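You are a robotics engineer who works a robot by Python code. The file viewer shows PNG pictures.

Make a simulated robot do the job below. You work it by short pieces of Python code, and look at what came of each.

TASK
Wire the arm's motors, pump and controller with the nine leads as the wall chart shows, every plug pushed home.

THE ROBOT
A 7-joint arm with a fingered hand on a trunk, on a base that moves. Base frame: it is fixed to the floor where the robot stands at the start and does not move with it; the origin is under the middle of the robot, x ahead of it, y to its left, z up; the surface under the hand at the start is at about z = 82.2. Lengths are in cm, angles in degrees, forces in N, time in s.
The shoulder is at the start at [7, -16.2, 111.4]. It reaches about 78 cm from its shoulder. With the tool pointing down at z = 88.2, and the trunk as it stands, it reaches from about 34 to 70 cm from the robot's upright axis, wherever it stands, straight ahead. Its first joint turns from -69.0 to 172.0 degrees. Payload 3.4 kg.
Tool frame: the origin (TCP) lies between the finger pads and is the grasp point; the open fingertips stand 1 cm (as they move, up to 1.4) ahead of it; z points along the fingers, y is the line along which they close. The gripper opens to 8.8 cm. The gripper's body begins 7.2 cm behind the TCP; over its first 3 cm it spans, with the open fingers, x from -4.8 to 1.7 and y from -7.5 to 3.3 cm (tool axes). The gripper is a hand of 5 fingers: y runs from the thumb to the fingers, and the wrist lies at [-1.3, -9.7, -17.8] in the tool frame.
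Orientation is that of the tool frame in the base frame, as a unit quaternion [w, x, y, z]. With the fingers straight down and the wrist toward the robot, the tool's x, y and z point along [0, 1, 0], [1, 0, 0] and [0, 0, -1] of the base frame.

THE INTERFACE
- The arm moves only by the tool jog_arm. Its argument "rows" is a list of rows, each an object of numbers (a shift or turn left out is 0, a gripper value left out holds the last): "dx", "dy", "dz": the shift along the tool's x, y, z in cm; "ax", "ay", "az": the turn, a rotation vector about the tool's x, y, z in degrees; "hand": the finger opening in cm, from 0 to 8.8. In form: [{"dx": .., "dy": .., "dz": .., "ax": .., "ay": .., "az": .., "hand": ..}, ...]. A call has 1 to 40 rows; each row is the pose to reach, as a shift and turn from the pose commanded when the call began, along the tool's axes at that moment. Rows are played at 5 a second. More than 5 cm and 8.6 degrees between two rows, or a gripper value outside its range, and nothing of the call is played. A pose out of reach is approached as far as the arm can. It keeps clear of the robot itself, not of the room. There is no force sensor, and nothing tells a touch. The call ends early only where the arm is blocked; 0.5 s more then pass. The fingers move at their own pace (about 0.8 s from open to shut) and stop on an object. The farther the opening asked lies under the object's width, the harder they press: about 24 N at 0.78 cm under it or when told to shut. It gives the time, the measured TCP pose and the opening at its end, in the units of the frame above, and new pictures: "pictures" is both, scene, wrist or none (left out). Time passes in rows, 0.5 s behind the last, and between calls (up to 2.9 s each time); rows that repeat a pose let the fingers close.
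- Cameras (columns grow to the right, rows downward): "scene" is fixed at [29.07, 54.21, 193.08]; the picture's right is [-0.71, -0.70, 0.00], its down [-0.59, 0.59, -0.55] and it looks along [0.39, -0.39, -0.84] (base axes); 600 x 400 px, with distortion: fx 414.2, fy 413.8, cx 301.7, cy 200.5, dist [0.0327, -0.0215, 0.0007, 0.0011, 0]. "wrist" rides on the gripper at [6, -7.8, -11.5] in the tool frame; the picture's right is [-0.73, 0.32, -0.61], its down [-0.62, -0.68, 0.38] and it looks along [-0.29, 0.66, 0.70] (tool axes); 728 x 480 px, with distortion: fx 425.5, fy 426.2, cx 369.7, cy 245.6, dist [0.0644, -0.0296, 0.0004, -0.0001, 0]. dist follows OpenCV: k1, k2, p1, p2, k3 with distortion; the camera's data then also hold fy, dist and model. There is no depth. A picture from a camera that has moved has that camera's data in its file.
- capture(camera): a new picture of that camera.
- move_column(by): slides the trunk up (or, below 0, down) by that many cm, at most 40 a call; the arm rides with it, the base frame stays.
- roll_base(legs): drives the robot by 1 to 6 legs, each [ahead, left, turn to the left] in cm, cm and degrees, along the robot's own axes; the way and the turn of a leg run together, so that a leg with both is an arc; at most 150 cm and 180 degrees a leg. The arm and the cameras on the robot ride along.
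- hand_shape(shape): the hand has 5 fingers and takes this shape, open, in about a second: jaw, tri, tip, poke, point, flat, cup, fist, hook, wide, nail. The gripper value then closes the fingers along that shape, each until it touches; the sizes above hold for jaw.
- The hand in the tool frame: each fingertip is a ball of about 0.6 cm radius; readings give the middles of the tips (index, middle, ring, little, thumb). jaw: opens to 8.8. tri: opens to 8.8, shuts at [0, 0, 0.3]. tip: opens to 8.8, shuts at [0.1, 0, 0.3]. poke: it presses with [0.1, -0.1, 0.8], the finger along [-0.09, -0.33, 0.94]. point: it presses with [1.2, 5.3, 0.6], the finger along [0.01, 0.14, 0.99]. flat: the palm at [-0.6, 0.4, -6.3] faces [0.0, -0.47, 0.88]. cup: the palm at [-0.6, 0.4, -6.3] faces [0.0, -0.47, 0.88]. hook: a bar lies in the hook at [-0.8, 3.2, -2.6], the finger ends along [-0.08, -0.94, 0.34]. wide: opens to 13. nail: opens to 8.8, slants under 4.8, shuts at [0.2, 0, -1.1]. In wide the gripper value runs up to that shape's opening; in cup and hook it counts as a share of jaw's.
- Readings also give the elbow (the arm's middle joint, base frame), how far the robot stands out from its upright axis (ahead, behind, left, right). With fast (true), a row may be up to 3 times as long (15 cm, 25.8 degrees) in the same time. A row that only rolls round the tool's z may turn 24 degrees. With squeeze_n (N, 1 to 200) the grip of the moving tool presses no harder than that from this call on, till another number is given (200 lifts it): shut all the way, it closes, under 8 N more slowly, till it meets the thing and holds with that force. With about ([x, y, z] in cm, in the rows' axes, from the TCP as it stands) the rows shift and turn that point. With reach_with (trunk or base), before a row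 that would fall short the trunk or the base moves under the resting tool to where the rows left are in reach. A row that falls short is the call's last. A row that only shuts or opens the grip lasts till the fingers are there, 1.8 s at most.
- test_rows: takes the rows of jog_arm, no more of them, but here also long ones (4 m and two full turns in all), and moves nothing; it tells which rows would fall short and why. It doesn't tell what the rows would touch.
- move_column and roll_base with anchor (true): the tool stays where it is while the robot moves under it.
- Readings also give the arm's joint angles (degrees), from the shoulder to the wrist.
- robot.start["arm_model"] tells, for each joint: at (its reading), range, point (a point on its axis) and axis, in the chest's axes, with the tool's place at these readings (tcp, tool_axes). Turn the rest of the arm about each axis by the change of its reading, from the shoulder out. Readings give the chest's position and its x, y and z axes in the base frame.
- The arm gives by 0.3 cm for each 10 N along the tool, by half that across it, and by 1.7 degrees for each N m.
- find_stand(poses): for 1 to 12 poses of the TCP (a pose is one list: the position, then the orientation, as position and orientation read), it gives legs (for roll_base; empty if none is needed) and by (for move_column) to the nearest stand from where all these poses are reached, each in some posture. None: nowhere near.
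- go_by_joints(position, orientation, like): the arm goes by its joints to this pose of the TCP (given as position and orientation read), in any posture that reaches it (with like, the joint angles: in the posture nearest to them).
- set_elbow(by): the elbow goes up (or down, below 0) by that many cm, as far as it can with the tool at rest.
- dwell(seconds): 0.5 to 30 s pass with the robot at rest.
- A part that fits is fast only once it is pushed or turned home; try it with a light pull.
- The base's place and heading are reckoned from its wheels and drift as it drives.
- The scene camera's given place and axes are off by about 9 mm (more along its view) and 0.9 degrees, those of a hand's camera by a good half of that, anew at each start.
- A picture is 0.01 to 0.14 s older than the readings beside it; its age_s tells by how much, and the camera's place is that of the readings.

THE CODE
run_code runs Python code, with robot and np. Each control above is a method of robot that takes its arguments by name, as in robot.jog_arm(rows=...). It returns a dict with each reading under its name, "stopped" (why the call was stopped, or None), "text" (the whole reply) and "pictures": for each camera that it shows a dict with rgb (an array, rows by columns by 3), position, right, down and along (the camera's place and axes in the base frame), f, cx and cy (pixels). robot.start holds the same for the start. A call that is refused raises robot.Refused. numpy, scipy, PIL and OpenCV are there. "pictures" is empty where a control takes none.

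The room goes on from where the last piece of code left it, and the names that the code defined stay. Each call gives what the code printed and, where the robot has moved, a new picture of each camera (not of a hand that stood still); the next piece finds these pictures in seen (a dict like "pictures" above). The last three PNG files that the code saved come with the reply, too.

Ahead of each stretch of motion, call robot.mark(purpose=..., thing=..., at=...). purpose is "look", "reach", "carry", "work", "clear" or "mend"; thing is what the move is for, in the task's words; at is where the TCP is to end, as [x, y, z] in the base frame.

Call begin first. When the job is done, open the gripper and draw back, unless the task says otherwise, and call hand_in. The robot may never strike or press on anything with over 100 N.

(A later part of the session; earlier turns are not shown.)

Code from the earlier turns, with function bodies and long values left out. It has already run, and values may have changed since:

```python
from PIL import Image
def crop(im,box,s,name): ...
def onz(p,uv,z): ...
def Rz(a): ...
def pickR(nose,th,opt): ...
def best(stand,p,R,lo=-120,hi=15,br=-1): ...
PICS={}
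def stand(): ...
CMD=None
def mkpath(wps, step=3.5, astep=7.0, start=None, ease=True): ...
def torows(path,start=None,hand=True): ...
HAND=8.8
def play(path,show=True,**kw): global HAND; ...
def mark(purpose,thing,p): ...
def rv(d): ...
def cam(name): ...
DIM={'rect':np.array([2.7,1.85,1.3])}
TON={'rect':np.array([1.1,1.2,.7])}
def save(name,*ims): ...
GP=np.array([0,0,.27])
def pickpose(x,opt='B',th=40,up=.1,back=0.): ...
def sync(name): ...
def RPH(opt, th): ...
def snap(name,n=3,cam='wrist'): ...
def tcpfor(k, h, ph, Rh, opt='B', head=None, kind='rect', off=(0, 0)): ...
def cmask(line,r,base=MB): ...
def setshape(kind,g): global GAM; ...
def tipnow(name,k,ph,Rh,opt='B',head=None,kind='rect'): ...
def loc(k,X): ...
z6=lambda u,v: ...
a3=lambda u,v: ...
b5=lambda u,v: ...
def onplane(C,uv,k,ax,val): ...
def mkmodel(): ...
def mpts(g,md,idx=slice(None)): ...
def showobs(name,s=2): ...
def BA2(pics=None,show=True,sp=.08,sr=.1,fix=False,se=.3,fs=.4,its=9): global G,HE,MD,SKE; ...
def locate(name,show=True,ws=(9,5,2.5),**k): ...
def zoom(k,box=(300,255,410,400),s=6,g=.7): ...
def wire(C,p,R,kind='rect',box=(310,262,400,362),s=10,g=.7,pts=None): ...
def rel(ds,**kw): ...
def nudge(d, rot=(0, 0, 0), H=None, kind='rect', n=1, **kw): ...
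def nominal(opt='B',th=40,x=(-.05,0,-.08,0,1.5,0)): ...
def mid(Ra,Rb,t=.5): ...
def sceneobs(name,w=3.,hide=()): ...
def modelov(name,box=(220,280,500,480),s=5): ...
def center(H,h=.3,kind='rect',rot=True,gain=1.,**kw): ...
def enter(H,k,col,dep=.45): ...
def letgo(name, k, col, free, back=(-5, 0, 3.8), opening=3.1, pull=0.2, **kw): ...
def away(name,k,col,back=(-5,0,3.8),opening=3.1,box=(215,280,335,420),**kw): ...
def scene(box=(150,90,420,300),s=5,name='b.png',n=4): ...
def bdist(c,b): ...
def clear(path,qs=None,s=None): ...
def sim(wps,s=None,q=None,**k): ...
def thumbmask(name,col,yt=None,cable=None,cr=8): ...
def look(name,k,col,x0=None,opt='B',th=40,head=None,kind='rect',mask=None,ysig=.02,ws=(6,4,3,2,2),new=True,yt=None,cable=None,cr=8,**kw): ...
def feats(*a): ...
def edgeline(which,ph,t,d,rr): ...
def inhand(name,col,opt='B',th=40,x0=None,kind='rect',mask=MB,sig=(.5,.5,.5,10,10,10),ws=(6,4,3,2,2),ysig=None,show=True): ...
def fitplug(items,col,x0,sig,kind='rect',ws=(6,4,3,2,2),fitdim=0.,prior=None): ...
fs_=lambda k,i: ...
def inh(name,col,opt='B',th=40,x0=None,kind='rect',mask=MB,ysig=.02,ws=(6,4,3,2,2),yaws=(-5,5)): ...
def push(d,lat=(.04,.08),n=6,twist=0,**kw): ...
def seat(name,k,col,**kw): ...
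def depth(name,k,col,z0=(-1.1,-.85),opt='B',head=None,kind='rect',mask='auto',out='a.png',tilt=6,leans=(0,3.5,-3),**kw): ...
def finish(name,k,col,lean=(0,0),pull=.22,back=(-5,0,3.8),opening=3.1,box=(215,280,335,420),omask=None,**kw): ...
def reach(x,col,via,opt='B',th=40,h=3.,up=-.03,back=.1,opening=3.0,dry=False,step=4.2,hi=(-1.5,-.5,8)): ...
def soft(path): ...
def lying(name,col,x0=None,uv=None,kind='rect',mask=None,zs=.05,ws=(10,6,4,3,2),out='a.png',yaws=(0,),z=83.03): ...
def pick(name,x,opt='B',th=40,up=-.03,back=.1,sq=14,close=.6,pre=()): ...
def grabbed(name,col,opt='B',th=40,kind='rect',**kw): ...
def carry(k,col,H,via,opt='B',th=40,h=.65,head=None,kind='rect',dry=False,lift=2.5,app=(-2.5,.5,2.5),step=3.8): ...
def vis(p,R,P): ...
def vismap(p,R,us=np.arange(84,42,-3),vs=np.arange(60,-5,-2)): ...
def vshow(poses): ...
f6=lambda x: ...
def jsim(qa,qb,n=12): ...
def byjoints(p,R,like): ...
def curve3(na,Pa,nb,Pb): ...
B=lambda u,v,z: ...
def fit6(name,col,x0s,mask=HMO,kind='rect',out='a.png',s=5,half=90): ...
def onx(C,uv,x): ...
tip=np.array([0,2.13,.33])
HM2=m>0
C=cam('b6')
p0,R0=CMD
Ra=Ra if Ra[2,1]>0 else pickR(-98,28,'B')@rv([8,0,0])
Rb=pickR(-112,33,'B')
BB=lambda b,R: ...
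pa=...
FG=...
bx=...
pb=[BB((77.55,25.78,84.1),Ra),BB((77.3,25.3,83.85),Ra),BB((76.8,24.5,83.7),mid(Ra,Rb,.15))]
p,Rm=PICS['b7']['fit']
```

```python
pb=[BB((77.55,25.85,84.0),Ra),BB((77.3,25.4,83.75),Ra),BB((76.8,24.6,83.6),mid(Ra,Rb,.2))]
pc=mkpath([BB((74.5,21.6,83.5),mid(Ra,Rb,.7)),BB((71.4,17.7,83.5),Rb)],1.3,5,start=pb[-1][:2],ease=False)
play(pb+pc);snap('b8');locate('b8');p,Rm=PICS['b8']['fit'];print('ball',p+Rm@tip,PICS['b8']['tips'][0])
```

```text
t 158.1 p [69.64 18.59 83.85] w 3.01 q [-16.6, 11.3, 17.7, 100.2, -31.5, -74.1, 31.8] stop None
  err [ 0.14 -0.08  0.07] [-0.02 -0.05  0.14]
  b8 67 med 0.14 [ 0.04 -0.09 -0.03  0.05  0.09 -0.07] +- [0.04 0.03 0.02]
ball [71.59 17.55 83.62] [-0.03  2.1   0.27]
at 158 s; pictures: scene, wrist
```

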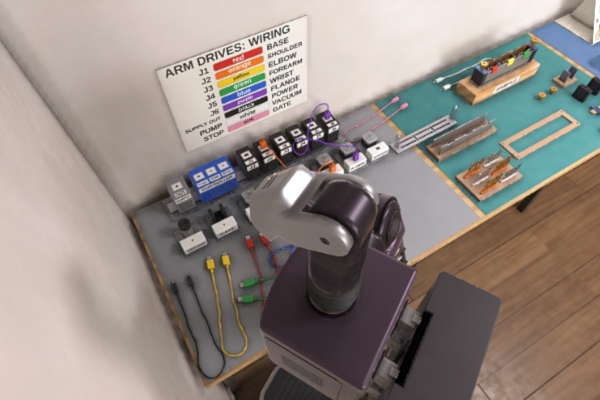

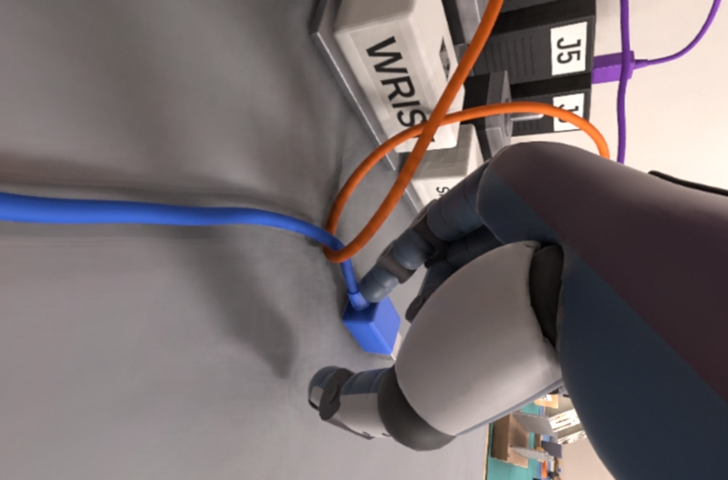

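```python
xb2=fit6('b8','blue',[np.r_[onz(cam('b8'),(373,327),z),yw,pt,0] for z,pt in((83.0,0),(83.15,8)) for yw in(-125,-110,-95)],mask=HM2,half=70,s=6)
p,Rm=PICS['b8']['fit'];pp,Rp=f6(xb2);T=PICS['b8']['tips'];print('index',Rp.T@(p+Rm@tip-pp),'thumb',Rp.T@(p+Rm@T[4]-pp),'hand y',Rp.T@Rm[:,1])
print(onz(cam('b8'),(335,250),83.0),[onz(cam('b8'),a,82.6) for a in((250,218),(120,215),(5,206))])
im=scene((200,200,330,330),7,'b.png')
```

```text
[  70.76   15.51   82.88 -102.96    0.34   -0.1 ] (122, 0.14) [0.01 0.06 0.03 0.28 0.3  0.54]
[  70.76   15.51   82.88 -102.96    0.34   -0.09] (122, 0.141) [0.01 0.06 0.03 0.28 0.3  0.54]
[  70.76   15.51   82.88 -102.93    0.36   -0.09] (122, 0.141) [0.01 0.06 0.03 0.28 0.3  0.54]
index [-2.18  0.35  0.73] thumb [-2.96 -3.91  0.77] hand y [0.16 0.99 0.  ]
[71.94 19.87 83.  ] [array([71.1 , 23.71, 82.6 ]), array([69.44, 26.85, 82.6 ]), array([68.7 , 28.46, 82.6 ])]
at 158 s; pictures: a.png, b.png
```

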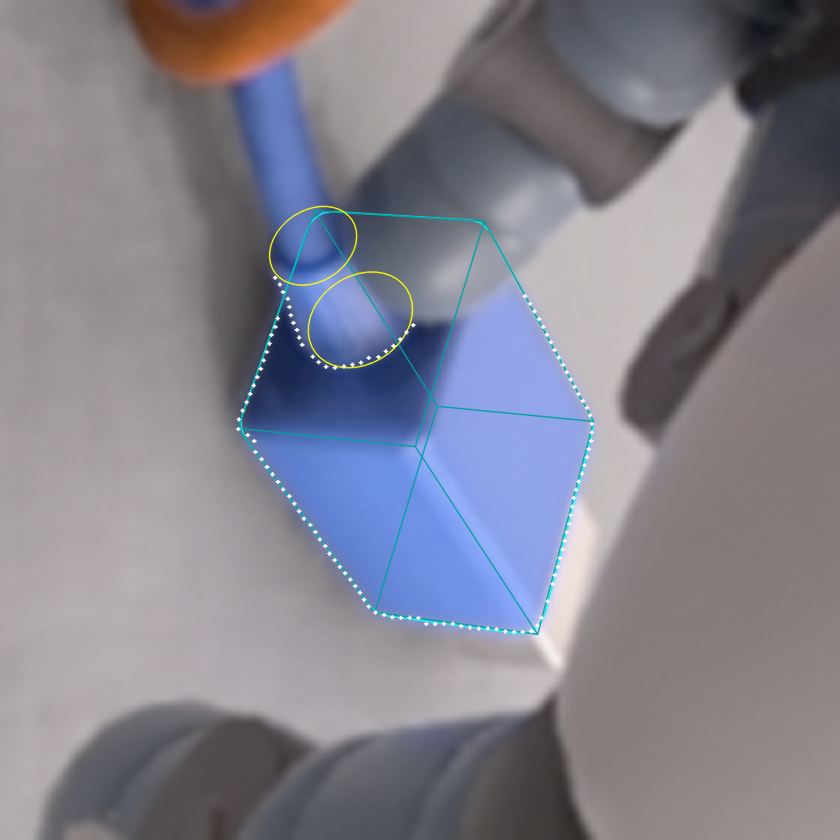

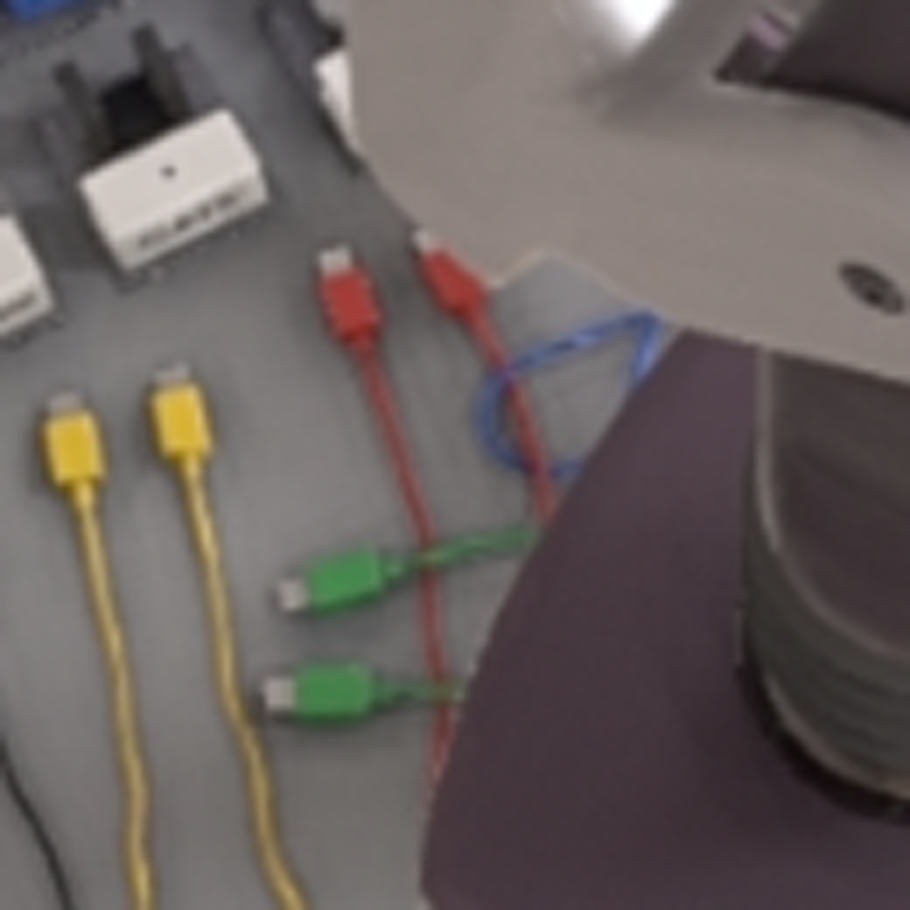

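```python
sync('b8');p0,R0=CMD;i0=p0+R0@tip
xp=np.array([70.66,15.7,83.0,-103]);Rp=Rz(xp[3]);R2=pickR(-103,35,'B');i1=xp[:3]+Rp@[-2.0,.82,.5];path=[]
for t in np.arange(1,7)/6:
    h=3.0+(0.4-3.0)*t;R=mid(R0,R2,t);i=i0+(i1-i0)*t**1.5;path.append((i-R@np.array([.05*t,.63+h/2,.31]),R,h))
mark('mend','blue lead plug',path[-1][0]);play(path,squeeze_n=6)
snap('b9');locate('b9');p,Rm=PICS['b9']['fit'];T=PICS['b9']['tips'];print(Rp.T@(p+Rm@T[0]-xp[:3]),Rp.T@(p+Rm@T[4]-xp[:3]));crop(PICS['b9']['rgb'],(290,220,450,410),5,'a.png')
```

```text
t 159.9 p [70.89 18.03 83.92] w 1.21 q [-18.1, 14.6, 15.8, 99.3, -29.6, -69.1, 28.1] stop None
  err [-0.24  0.24  0.14] [-0.18  0.14 -0.29]
  b9 49 med 0.10 [ 0.06 -0.06 -0.04 -0.01  0.09 -0.05] +- [0.04 0.03 0.02]
[-2.28  0.54  0.6 ] [-2.25 -1.    0.73]
at 160 s; pictures: scene, wrist, a.png
```

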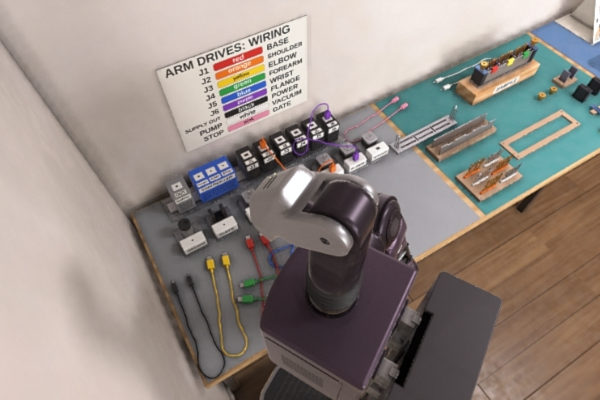

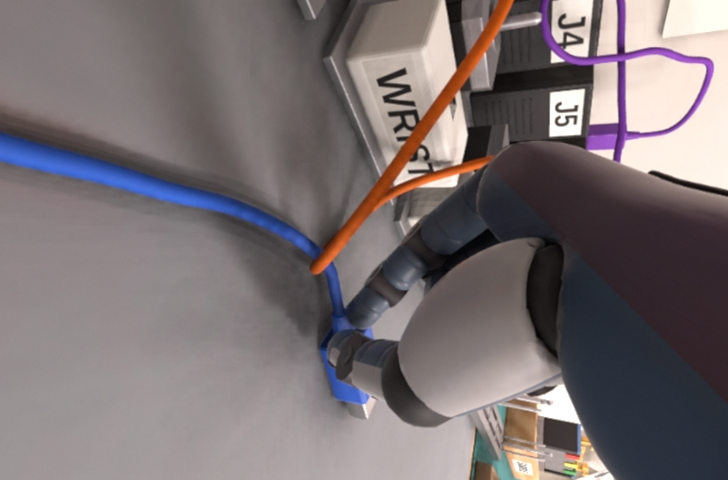

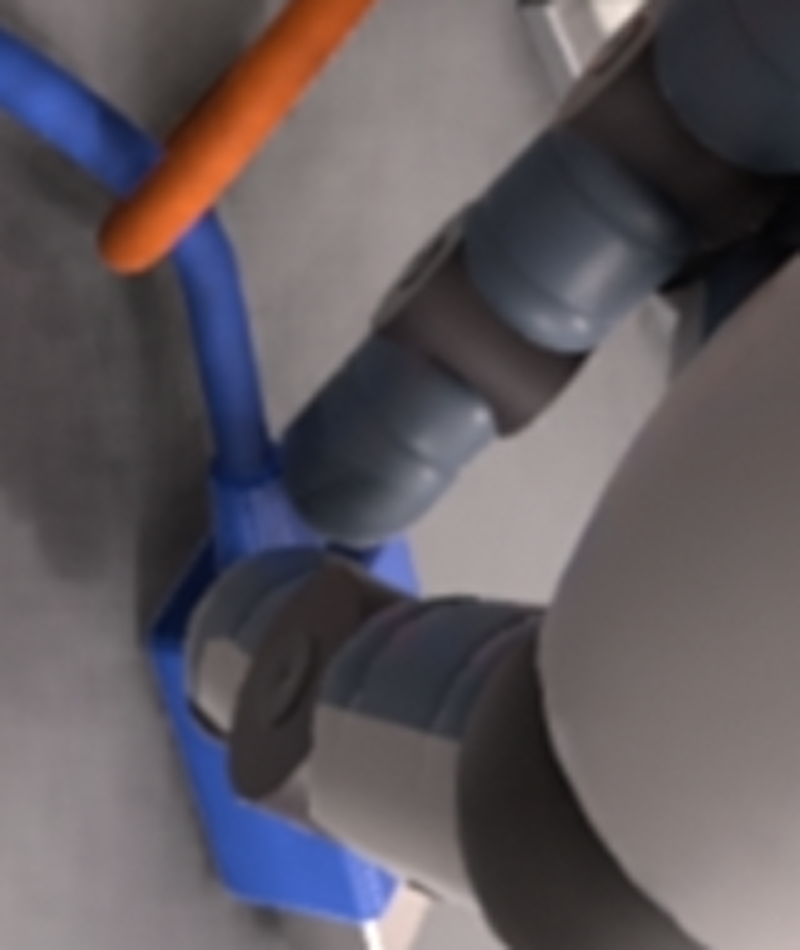

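```python
p0,R0=CMD;R3=pickR(-122,35,'B');z=p0[2]-.25
wp=[((p0[0]-.7,p0[1]-1.2,z),R0),((66,12.3,z),mid(R0,R3,.7)),((61.5,7.3,z),R3)]
path=mkpath(wp,1.5,5);sim(wp,step=1.5,astep=5);t=robot.test_rows(rows=torows(path,hand=False))['text'].split('\n')[0];print(t)
if t.startswith('every'):
    mark('mend','blue lead plug',wp[-1][0]);play(path);snap('b10')
```

```text
sim: 11 rows worst 0.0 0.0 min margin 15.1 max step 2.0 end [-51.  24.  35.  98.  26. -31.  30.] -86
clear: {'table': (2.0, 'thb2', 1), 'boxes': (2.6, 'idx', 0)}
every row is in reach
t 162.5 p [61.22  7.5  83.65] w 1.11 q [-30.2, 11.8, 30.0, 101.3, -26.3, -69.0, 36.2] stop None
  err [-0.28  0.2   0.12] [-0.5  -0.37 -0.03]
at 163 s; pictures: scene, wrist
```

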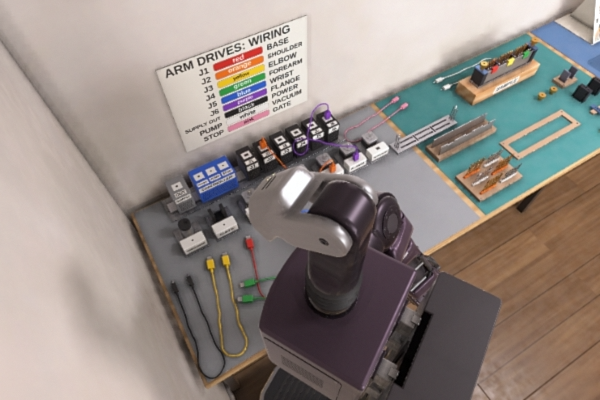

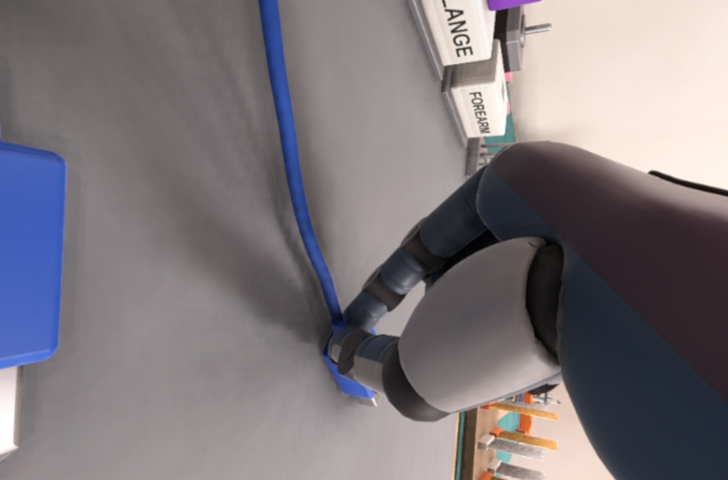

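```python
p0,R0=CMD;xp=np.array([60.2,5.6,83.0,-120]);p,R=pickpose(xp,'B',40,-.03,.1)
mark('reach','blue lead plug',p)
play([(p0+[.2,.3,.5],R0,1.2),(p0+[.4,.6,1.5],R0,2.4),(p0+[.3,.6,2.6],mid(R0,R),3.0),(p0+[.2,.5,3.2],R,3.0)]);snap('b11')
```

```text
t 164.4 p [61.5   7.84 86.93] w 2.89 q [-30.7, 12.6, 28.9, 107.6, -28.2, -76.2, 31.1] stop None
  err [-0.2   0.04  0.2 ] [-0.13  0.01 -0.2 ]
at 164 s; pictures: scene, wrist
```

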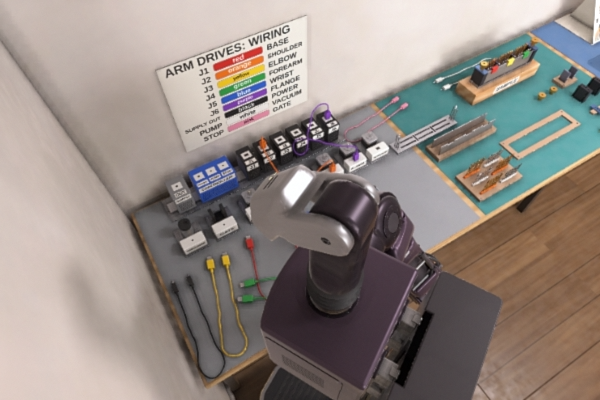

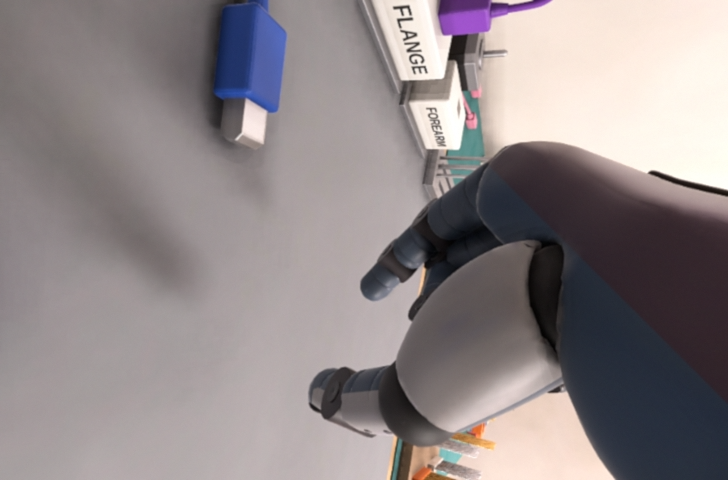

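```python
locate('b11')
xb2=fit6('b11','blue',[np.r_[onz(cam('b11'),(251,57),83),yw,0,0] for yw in(-135,-120,-105)],mask=HM2,half=100,s=4)
x=lying('b11','blue',xb2[:4],out=None);xb2=x;print(best(stand(),*pickpose(x,'B',40)))
```

```text
b11 9 med 0.04 [-0.03 -0.01 -0.05  0.03  0.03 -0.02] +- [0.06 0.07 0.04]
[  69.02   11.91   82.85 -164.94    1.34   -2.15] (109, 0.118) [0.02 0.02 0.02 0.5  0.41 0.59]
[ 67.71  13.4   84.32 -72.35  30.05   2.95] (78, 0.181) [0.05 0.05 0.05 0.68 0.27 0.42]
[  69.08   12.     82.84 -132.99    1.13   -9.96] (27, 0.665) [0.05 0.06 0.06 1.   0.85 1.2 ]
b11 blue [  69.07   11.87   82.81 -166.58] (110, 0.22) [0.01 0.01 0.01 0.22] [(-167, (110, 0.22))]
(np.float64(-4.830447852184804), array([ 19.88,   9.04,  54.21,  59.34, -63.39, -85.83,  46.89]), np.float64(15.0))
at 164 s; pictures: a.png
```

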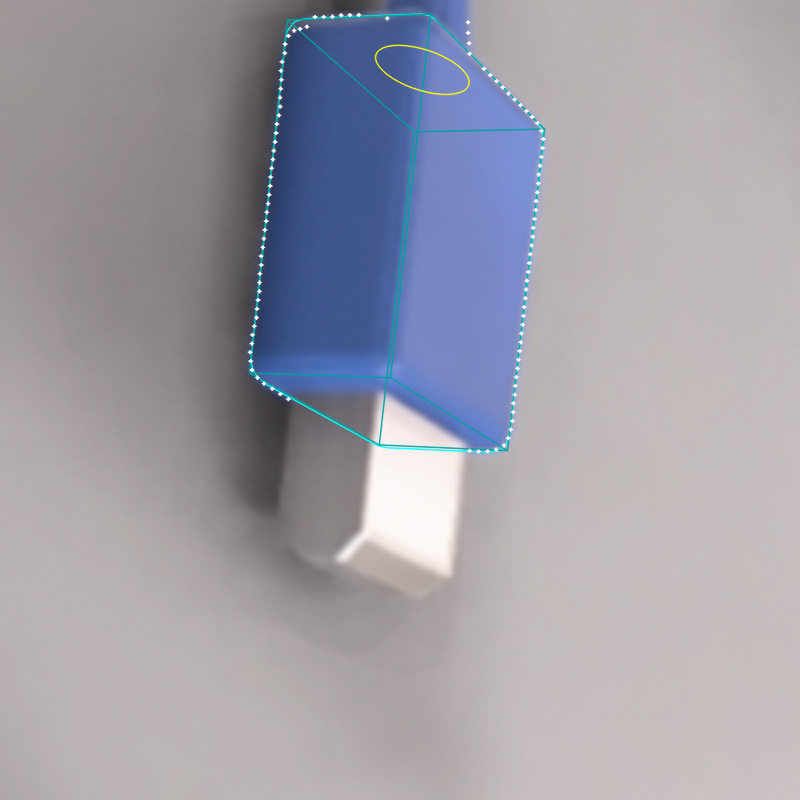

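```python
xb2=np.array([69.0,11.95,82.95,-165.5])
for opt in'BA':
  for th in(20,25,30,35):
    p,R=pickpose(xb2,opt,th,-.03,.1);m,q,sw=best(stand(),p,R,hi=30);ps,Rs=tcpfor('WRIST',.3,GP,RPH(opt,th),opt);m2,q2,sw2=best(stand(),ps,Rs,hi=30)
    print(opt,th,'pick %.0f'%m,q.round(),sw,'| ins %.0f'%m2,q2.round(),sw2,'cam',(p+R@[6.4,-8.5,-12.3]).round(1));clear([(p,R,0)]);clear([(ps-[0,0,1.6],Rs,0)])
scene((200,110,400,330),4,'b.png')
```

```text
B 20 pick 14 [ 21.  -3.  72.  82. -59. -67.  37.] 30.0 | ins 6 [ -6.  -5.  39.  84. -81. -28. 166.] 0.0 cam [77.  22.8 92.5]
clear: {'table': (1.9, 'thb2', 0)}
clear: {'table': (1.5, 'lit', 0), 'boxes': (0.5, 'mid', 0)}
B 25 pick 11 [ 22.  -1.  70.  78. -63. -70.  39.] 30.0 | ins 19 [ -8.  -2.  35.  88. -67. -34. 153.] -5.0 cam [77.7 23.  91.6]
clear: {'table': (1.9, 'thb2', 0)}
clear: {'table': (2.0, 'lit', 0), 'boxes': (0.8, 'mid', 0)}
B 30 pick 8 [ 23.   1.  69.  73. -68. -73.  40.] 30.0 | ins 25 [-11.   4.  27.  91. -55. -44. 147.] -15.0 cam [78.4 23.2 90.6]
clear: {'table': (1.8, 'thb2', 0), 'boxes': (2.8, 'cam', 0), 'motors': (2.4, 'cam', 0)}
clear: {'table': (2.5, 'lit', 0), 'boxes': (1.0, 'mid', 0)}
B 35 pick 6 [ 24.   3.  68.  67. -72. -75.  41.] 30.0 | ins 30 [-12.   7.  23.  93. -47. -51. 141.] -20.0 cam [79.  23.3 89.5]
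clear: {'table': (1.6, 'thb2', 0), 'boxes': (1.7, 'cam', 0), 'motors': (1.5, 'cam', 0)}
clear: {'boxes': (1.3, 'mid', 0)}
Traceback (most recent call last):
  File "code143", line 5, in <module>
    print(opt,th,'pick %.0f'%m,q.round(),sw,'| ins %.0f'%m2,q2.round(),sw2,'cam',(p+R@[6.4,-8.5,-12.3]).round(1));clear([(p,R,0)]);clear([(ps-[0,0,1.6],Rs,0)])
                               ^^^^^^^
AttributeError: 'NoneType' object has no attribute 'round'
at 164 s; pictures: none, as the robot has not moved
```

```python
TH=27;sync('b11');p,R=pickpose(xb2,'B',TH,-.03,.1);R1=CMD[1]
wp=[((65,9.5,88.2),mid(R1,R,.5)),(p+[0,0,4],R),(p+[0,0,3],R)]
o=sim(wp+[(p,R)],step=3,astep=7);t=robot.test_rows(rows=torows(mkpath(wp+[(p,R)],3,7),hand=False))['text'].split('\n')[0];print(t)
if t.startswith('every'):
    mark('reach','blue lead plug',p);play(soft(mkpath(wp,3,7)));snap('b12');x=lying('b12','blue',xb2,mask=HM2)
```

```text
sim: 10 rows worst 0.0 0.0 min margin 6.2 max step 6.0 end [-26.  10.  40.  98.  -0. -48.  47.] -42
clear: {'table': (1.8, 'thb2', 9)}
every row is in reach
t 166.9 p [69.24 12.22 86.1 ] w 2.88 q [21.0, -1.8, 65.9, 83.9, -62.8, -76.5, 34.4] stop None
  err [ 0.02  0.21 -0.06] [-0.29 -0.    0.58]
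b12 blue [  68.96   11.94   82.84 -166.14] (150, 0.285) [0.01 0.01 0.01 0.18] [(-166, (150, 0.285))]
at 167 s; pictures: scene, wrist, a.png
```

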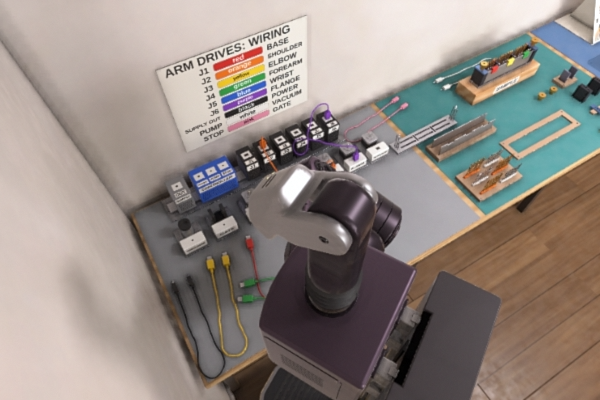

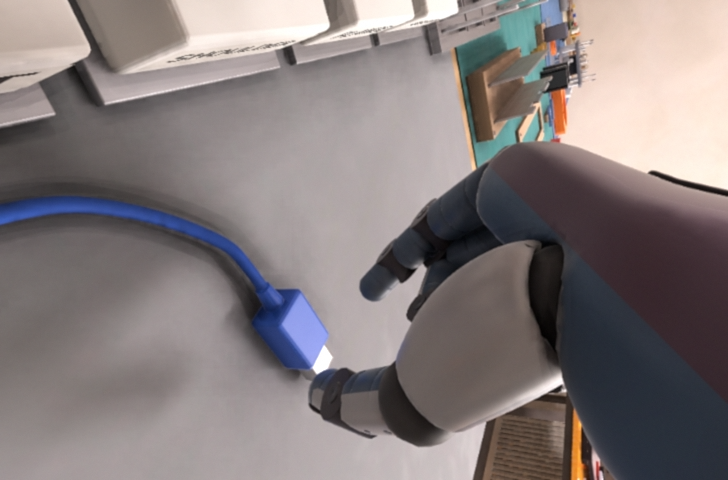

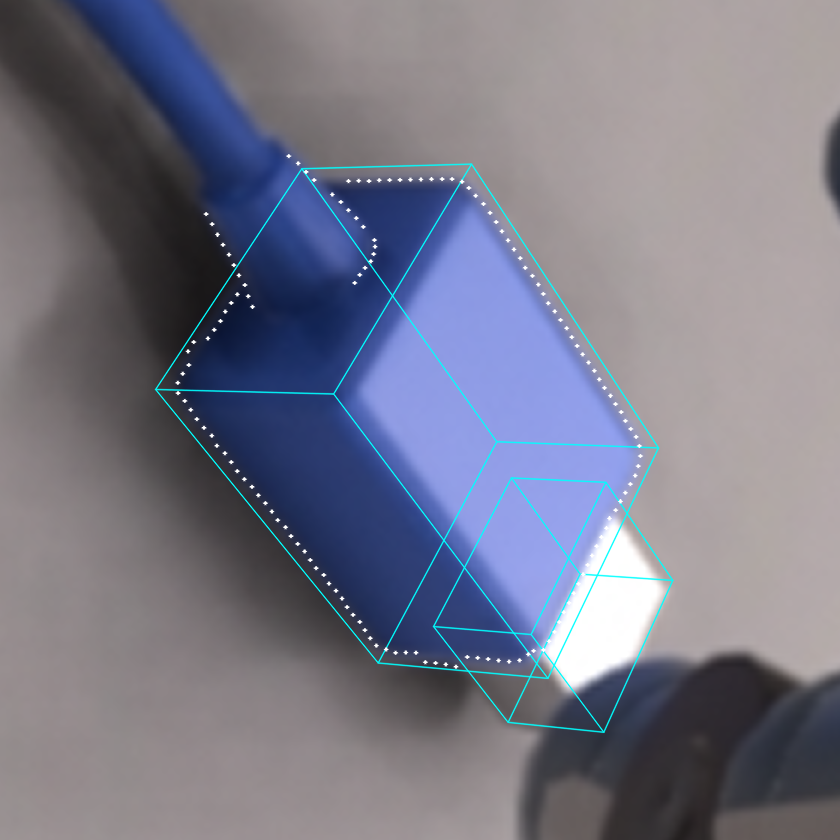

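```python
x[2]=max(x[2],82.9);pick('b12',x,th=TH);H=grabbed('b12g','blue',th=TH)
```

```text
t 167.9 p [69.23 12.19 83.28] w 2.89 q [23.1, -1.1, 70.5, 76.4, -66.0, -71.2, 39.2] stop None
  err [0.06 0.2  0.17] [ 0.21 -0.13 -0.31]
t 168.8 p [69.16 11.99 83.2 ] w 1.98 q [23.0, -1.0, 70.5, 76.2, -66.1, -71.1, 39.4] stop None
  tips [0.14, 1.39, 0.33] [0.01, -1.1, 0.08]
b12g inhand [-0.1   0.03  0.12 -4.69  1.56  1.69] (94, 0.323) starts [(1.5, 93, 0.315), (1.5, 94, 0.335), (1.7, 94, 0.323)]
at 169 s; pictures: scene, wrist, b.png
```

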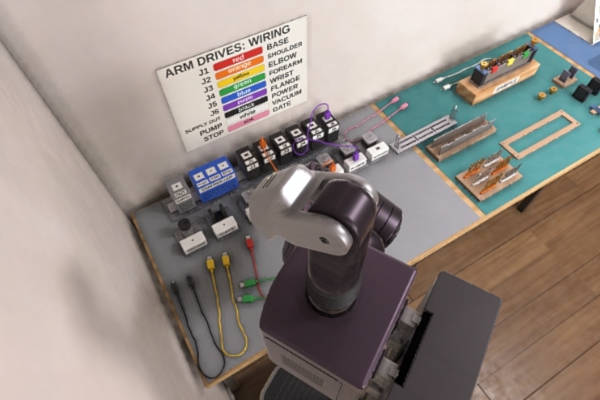

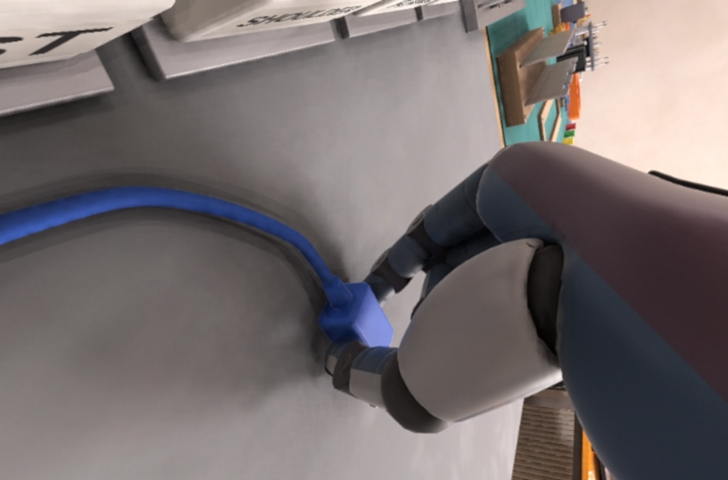

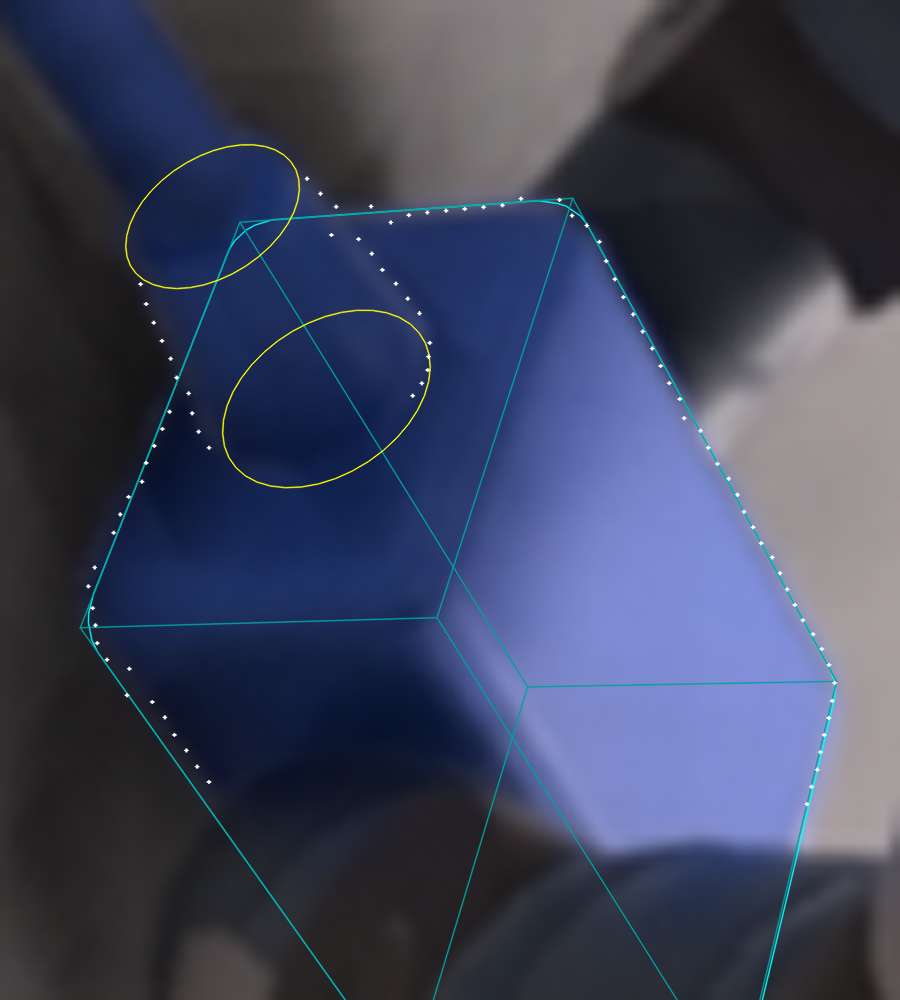

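```python
p,R=CMD;ps,Rs=tcpfor('WRIST',.65,H[1],RPH('B',TH)@rv([0,H[0][4],0]));print(ps)
wp=[(p+[0,0,2],R),((72,15.5,89.5),mid(R,Rs,.5)),(ps+[-4.5,0,1.6],Rs)]
sim(wp+[(ps,Rs)],step=3.5,astep=7.5);t=robot.test_rows(rows=torows(mkpath(wp+[(ps,Rs)],3.5,7.5),hand=False))['text'].split('\n')[0];print(t)
if t.startswith('every'):
    mark('carry','blue lead plug to WRIST',ps);play(mkpath(wp,3.5,7.5));H=look('b13','WRIST','blue',H[0],th=TH,g=1.)
```

```text
[80.28 19.63 88.83]
sim: 16 rows worst 0.38 0.55 min margin 0.1 max step 40.0 end [14. 10. 60. 16.  0. 81. 59.] 17
clear: {'boxes': (2.2, 'ring', 15)}
every row is in reach
t 172.1 p [75.67 19.68 90.32] w 1.77 q [-10.8, -12.7, 42.5, 101.9, -54.1, -30.9, 130.6] stop None
  err [-0.1   0.05 -0.11] [ 0.35 -0.03 -0.24]
  b13 271 med 0.14 [ 0.09  0.01 -0.01 -0.11 -0.    0.04] +- [0.02 0.01 0.02]
b13 inhand [ 0.1   0.03 -0.02 -1.22 -2.63  1.83] (131, 0.267) starts [(1.8, 131, 0.268), (1.8, 129, 0.256), (1.8, 131, 0.267)]
  tip-socket [-4.63 -0.08  2.  ] tilt [-1.6   4.22  1.08]
  yt 347 tcp-cmd [-0.08 -0.01 -0.06] fingers [-4.55 -1.37  4.54] [-4.54  1.26  4.61] chest [0.0001, -0.0012]
at 172 s; pictures: scene, wrist, a.png
```

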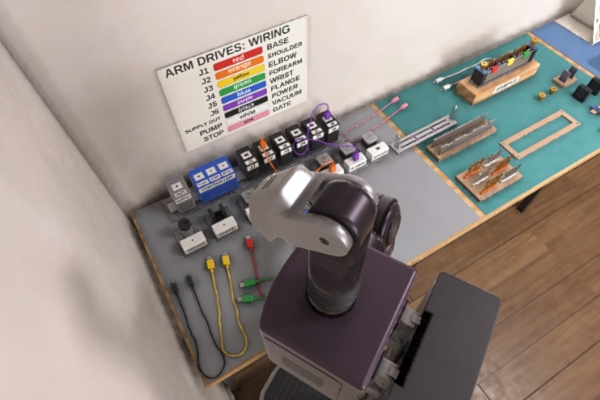

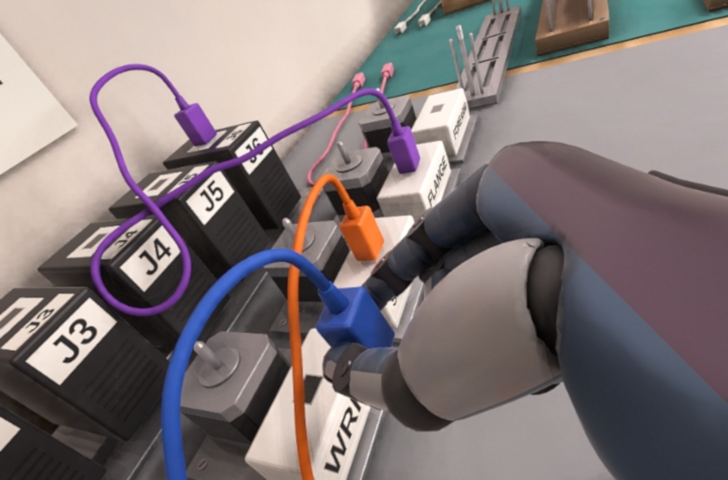

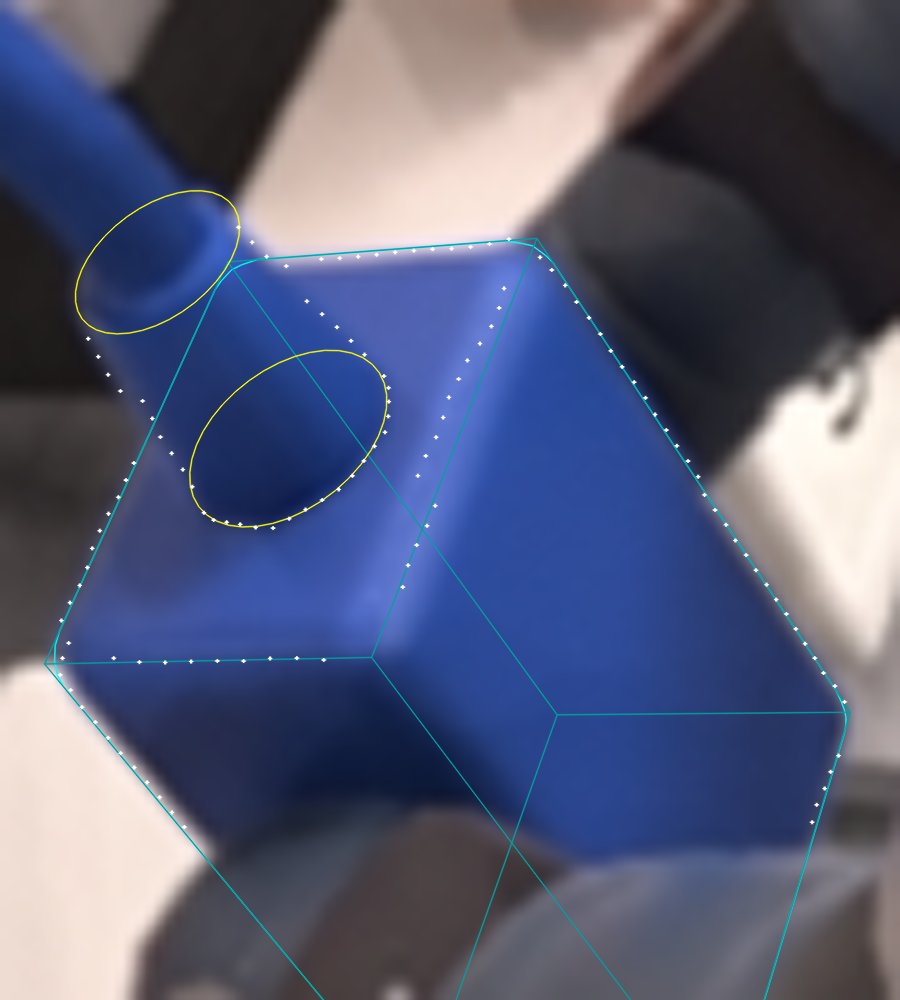

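```python
def approach(H,offs,rot=True,kind='rect',step=1.6):
    # lead the tongue's tip through offs (from the socket), squaring the plug on the first leg
    p,R=CMD;tp=H[1]+H[2][:,0]*(DIM[kind][0]/2+TON[kind][0]);e=-H[4]*(1 if rot else 0)
    if kind!='rect': e[2]=0
    R2=rv(e)@R;t0=p+R@tp-H[3];return play(soft(mkpath([(t0+np.array(o,float)-R2@tp,R2) for o in offs],step,5)))
approach(H,[(-2.5,0,.7),(-.6,0,.55),(0,0,.45)]);H=look('b14','WRIST','blue',H[0],th=TH,g=1.)
```

```text
t 173.7 p [80.05 19.71 88.75] w 1.77 q [-8.5, -2.3, 33.9, 89.3, -64.8, -35.8, 153.3] stop None
  err [-0.16  0.07 -0.12] [ 0.35 -0.26 -0.29]
  b14 271 med 0.14 [ 0.04 -0.    0.05 -0.14 -0.   -0.01] +- [0.02 0.01 0.02]
b14 inhand [ 0.11  0.04 -0.01 -2.66 -2.76  1.53] (132, 0.238) starts [(1.5, 132, 0.238), (1.5, 132, 0.239), (1.5, 132, 0.244)]
  tip-socket [-0.1  -0.05  0.42] tilt [ 0.31 -0.09  1.31]
  yt 347 tcp-cmd [-0.17 -0.06 -0.08] fingers [-0.22 -1.41  2.93] [-0.24  1.2   3.13] chest [0.0001, -0.0017]
at 174 s; pictures: scene, wrist, a.png
```

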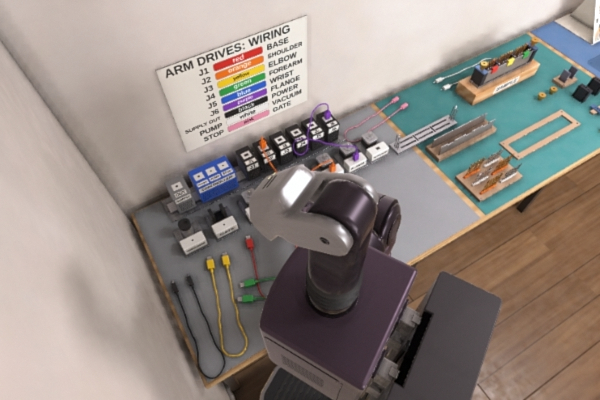

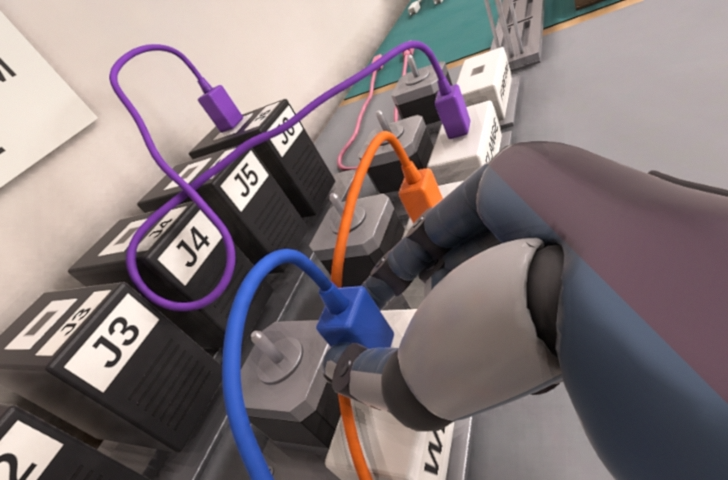

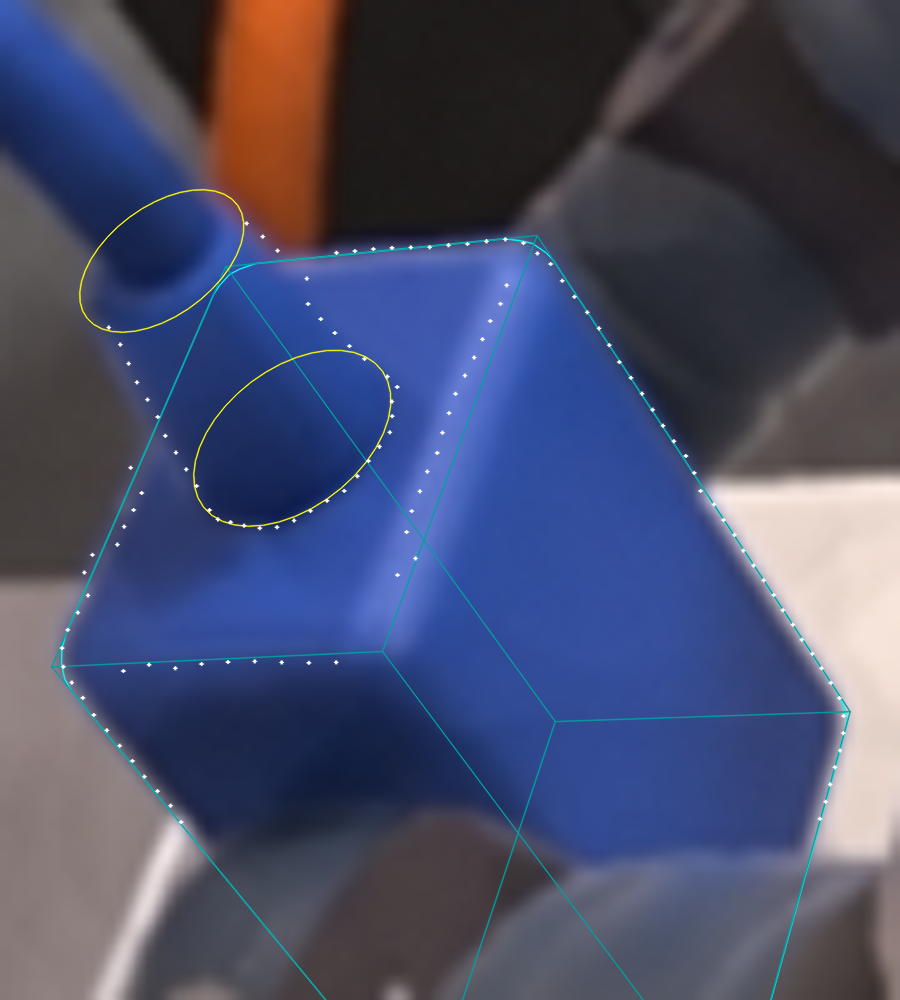

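```python
center(H,.33,rot=False,gain=.5);H=look('b15','WRIST','blue',H[0],th=TH,g=1.)
FREE=PICS['b15']['fit'][0]-CMD[0]
if np.abs(H[3][:2]).max()<.25 and np.abs(H[4]).max()<4.5:
    enter(H,'WRIST','blue',dep=.55);H=look('b16','WRIST','blue',H[0],th=TH,g=1.)
```

```text
t 174.2 p [80.22 19.56 88.74] w 1.77 q [-8.4, -2.3, 33.9, 89.1, -64.9, -35.7, 153.4] stop None
  err [-0.03 -0.1  -0.04] [ 0.27 -0.11 -0.19]
  b15 269 med 0.14 [-0.05 -0.03  0.01 -0.06  0.01 -0.04] +- [0.02 0.01 0.02]
b15 inhand [ 0.1   0.03 -0.01 -3.07 -2.77  1.59] (131, 0.239) starts [(1.6, 131, 0.24), (1.6, 131, 0.239), (1.6, 131, 0.245)]
  tip-socket [-0.03 -0.08  0.37] tilt [ 0.26 -0.    1.77]
  yt 347 tcp-cmd [-0.15 -0.12 -0.04] fingers [-0.15 -1.44  2.88] [-0.17  1.16  3.07] chest [0.0002, -0.0016]
t 175.5 p [80.17 19.61 87.91] w 1.47 q [-7.7, -2.3, 34.2, 86.6, -68.0, -34.7, 156.5] stop None
  err [-0.12 -0.14  0.06] [ 0.19 -0.27 -0.25]
  b16 229 med 0.12 [ 0.03  0.04  0.02 -0.07 -0.01  0.  ] +- [0.02 0.01 0.01]
b16 inhand [-0.14  0.04 -0.   -4.39 -4.91 -1.92] (129, 0.192) starts [(-1.9, 129, 0.193), (-1.9, 129, 0.192), (-1.9, 129, 0.194)]
  tip-socket [-0.07  0.15 -0.16] tilt [3.67 1.85 3.15]
  yt 343 tcp-cmd [-0.12 -0.11  0.1 ] fingers [ 0.02 -1.37  2.24] [0.12 1.2  2.41] chest [-0.0004, -0.0012]
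at 176 s; pictures: scene, wrist, a.png
```

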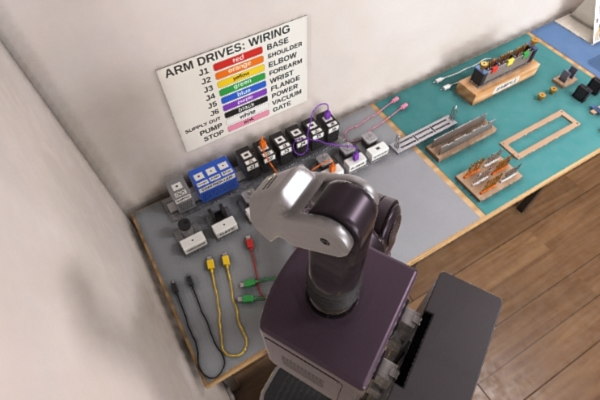

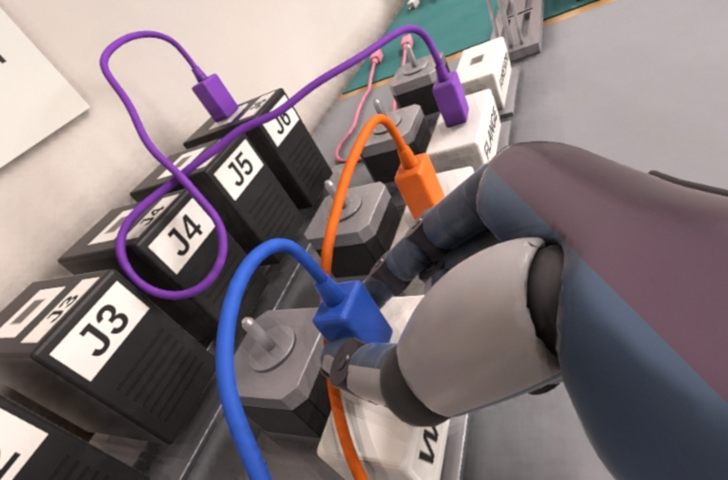

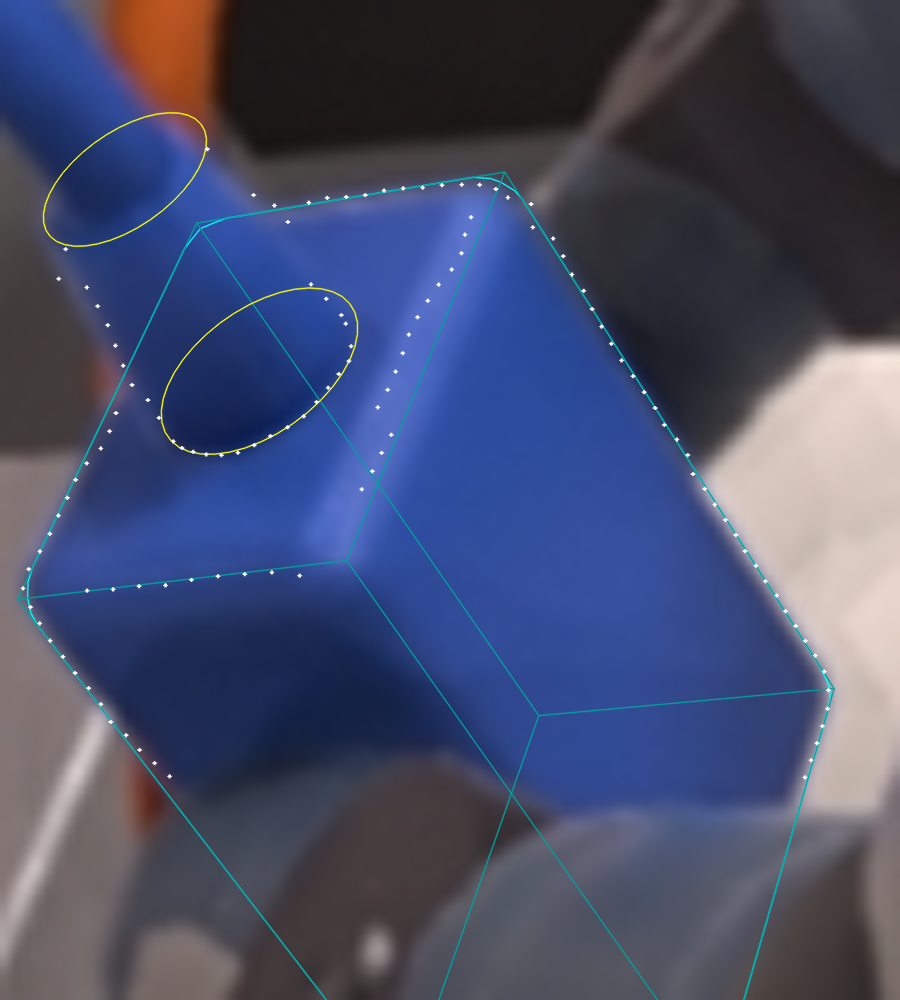

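```python
x=depth('b16','WRIST','blue',z0=(-.35,-.15,0),g=1.)
crop(PICS['b15']['rgb'],(290,250,430,430),5,'b.png');a=np.array(Image.open('b.png'));crop(PICS['b16']['rgb'],(290,250,430,430),5,'b.png');save('b.png',a,np.array(Image.open('b.png')))
```

```text
b16 WRIST seated [ 0.01  0.01 -0.25  3.14  2.36  1.06] (134, 0.277) [(-0.25, 133, 0.283), (-0.25, 134, 0.277), (-0.15, 109, 0.48), (-0.25, 135, 0.311), (-0.25, 134, 0.281), (-0.24, 135, 0.31), (-0.25, 135, 0.318), (-0.25, 134, 0.28), (-0.24, 135, 0.315)]
at 176 s; pictures: a.png, b.png
```

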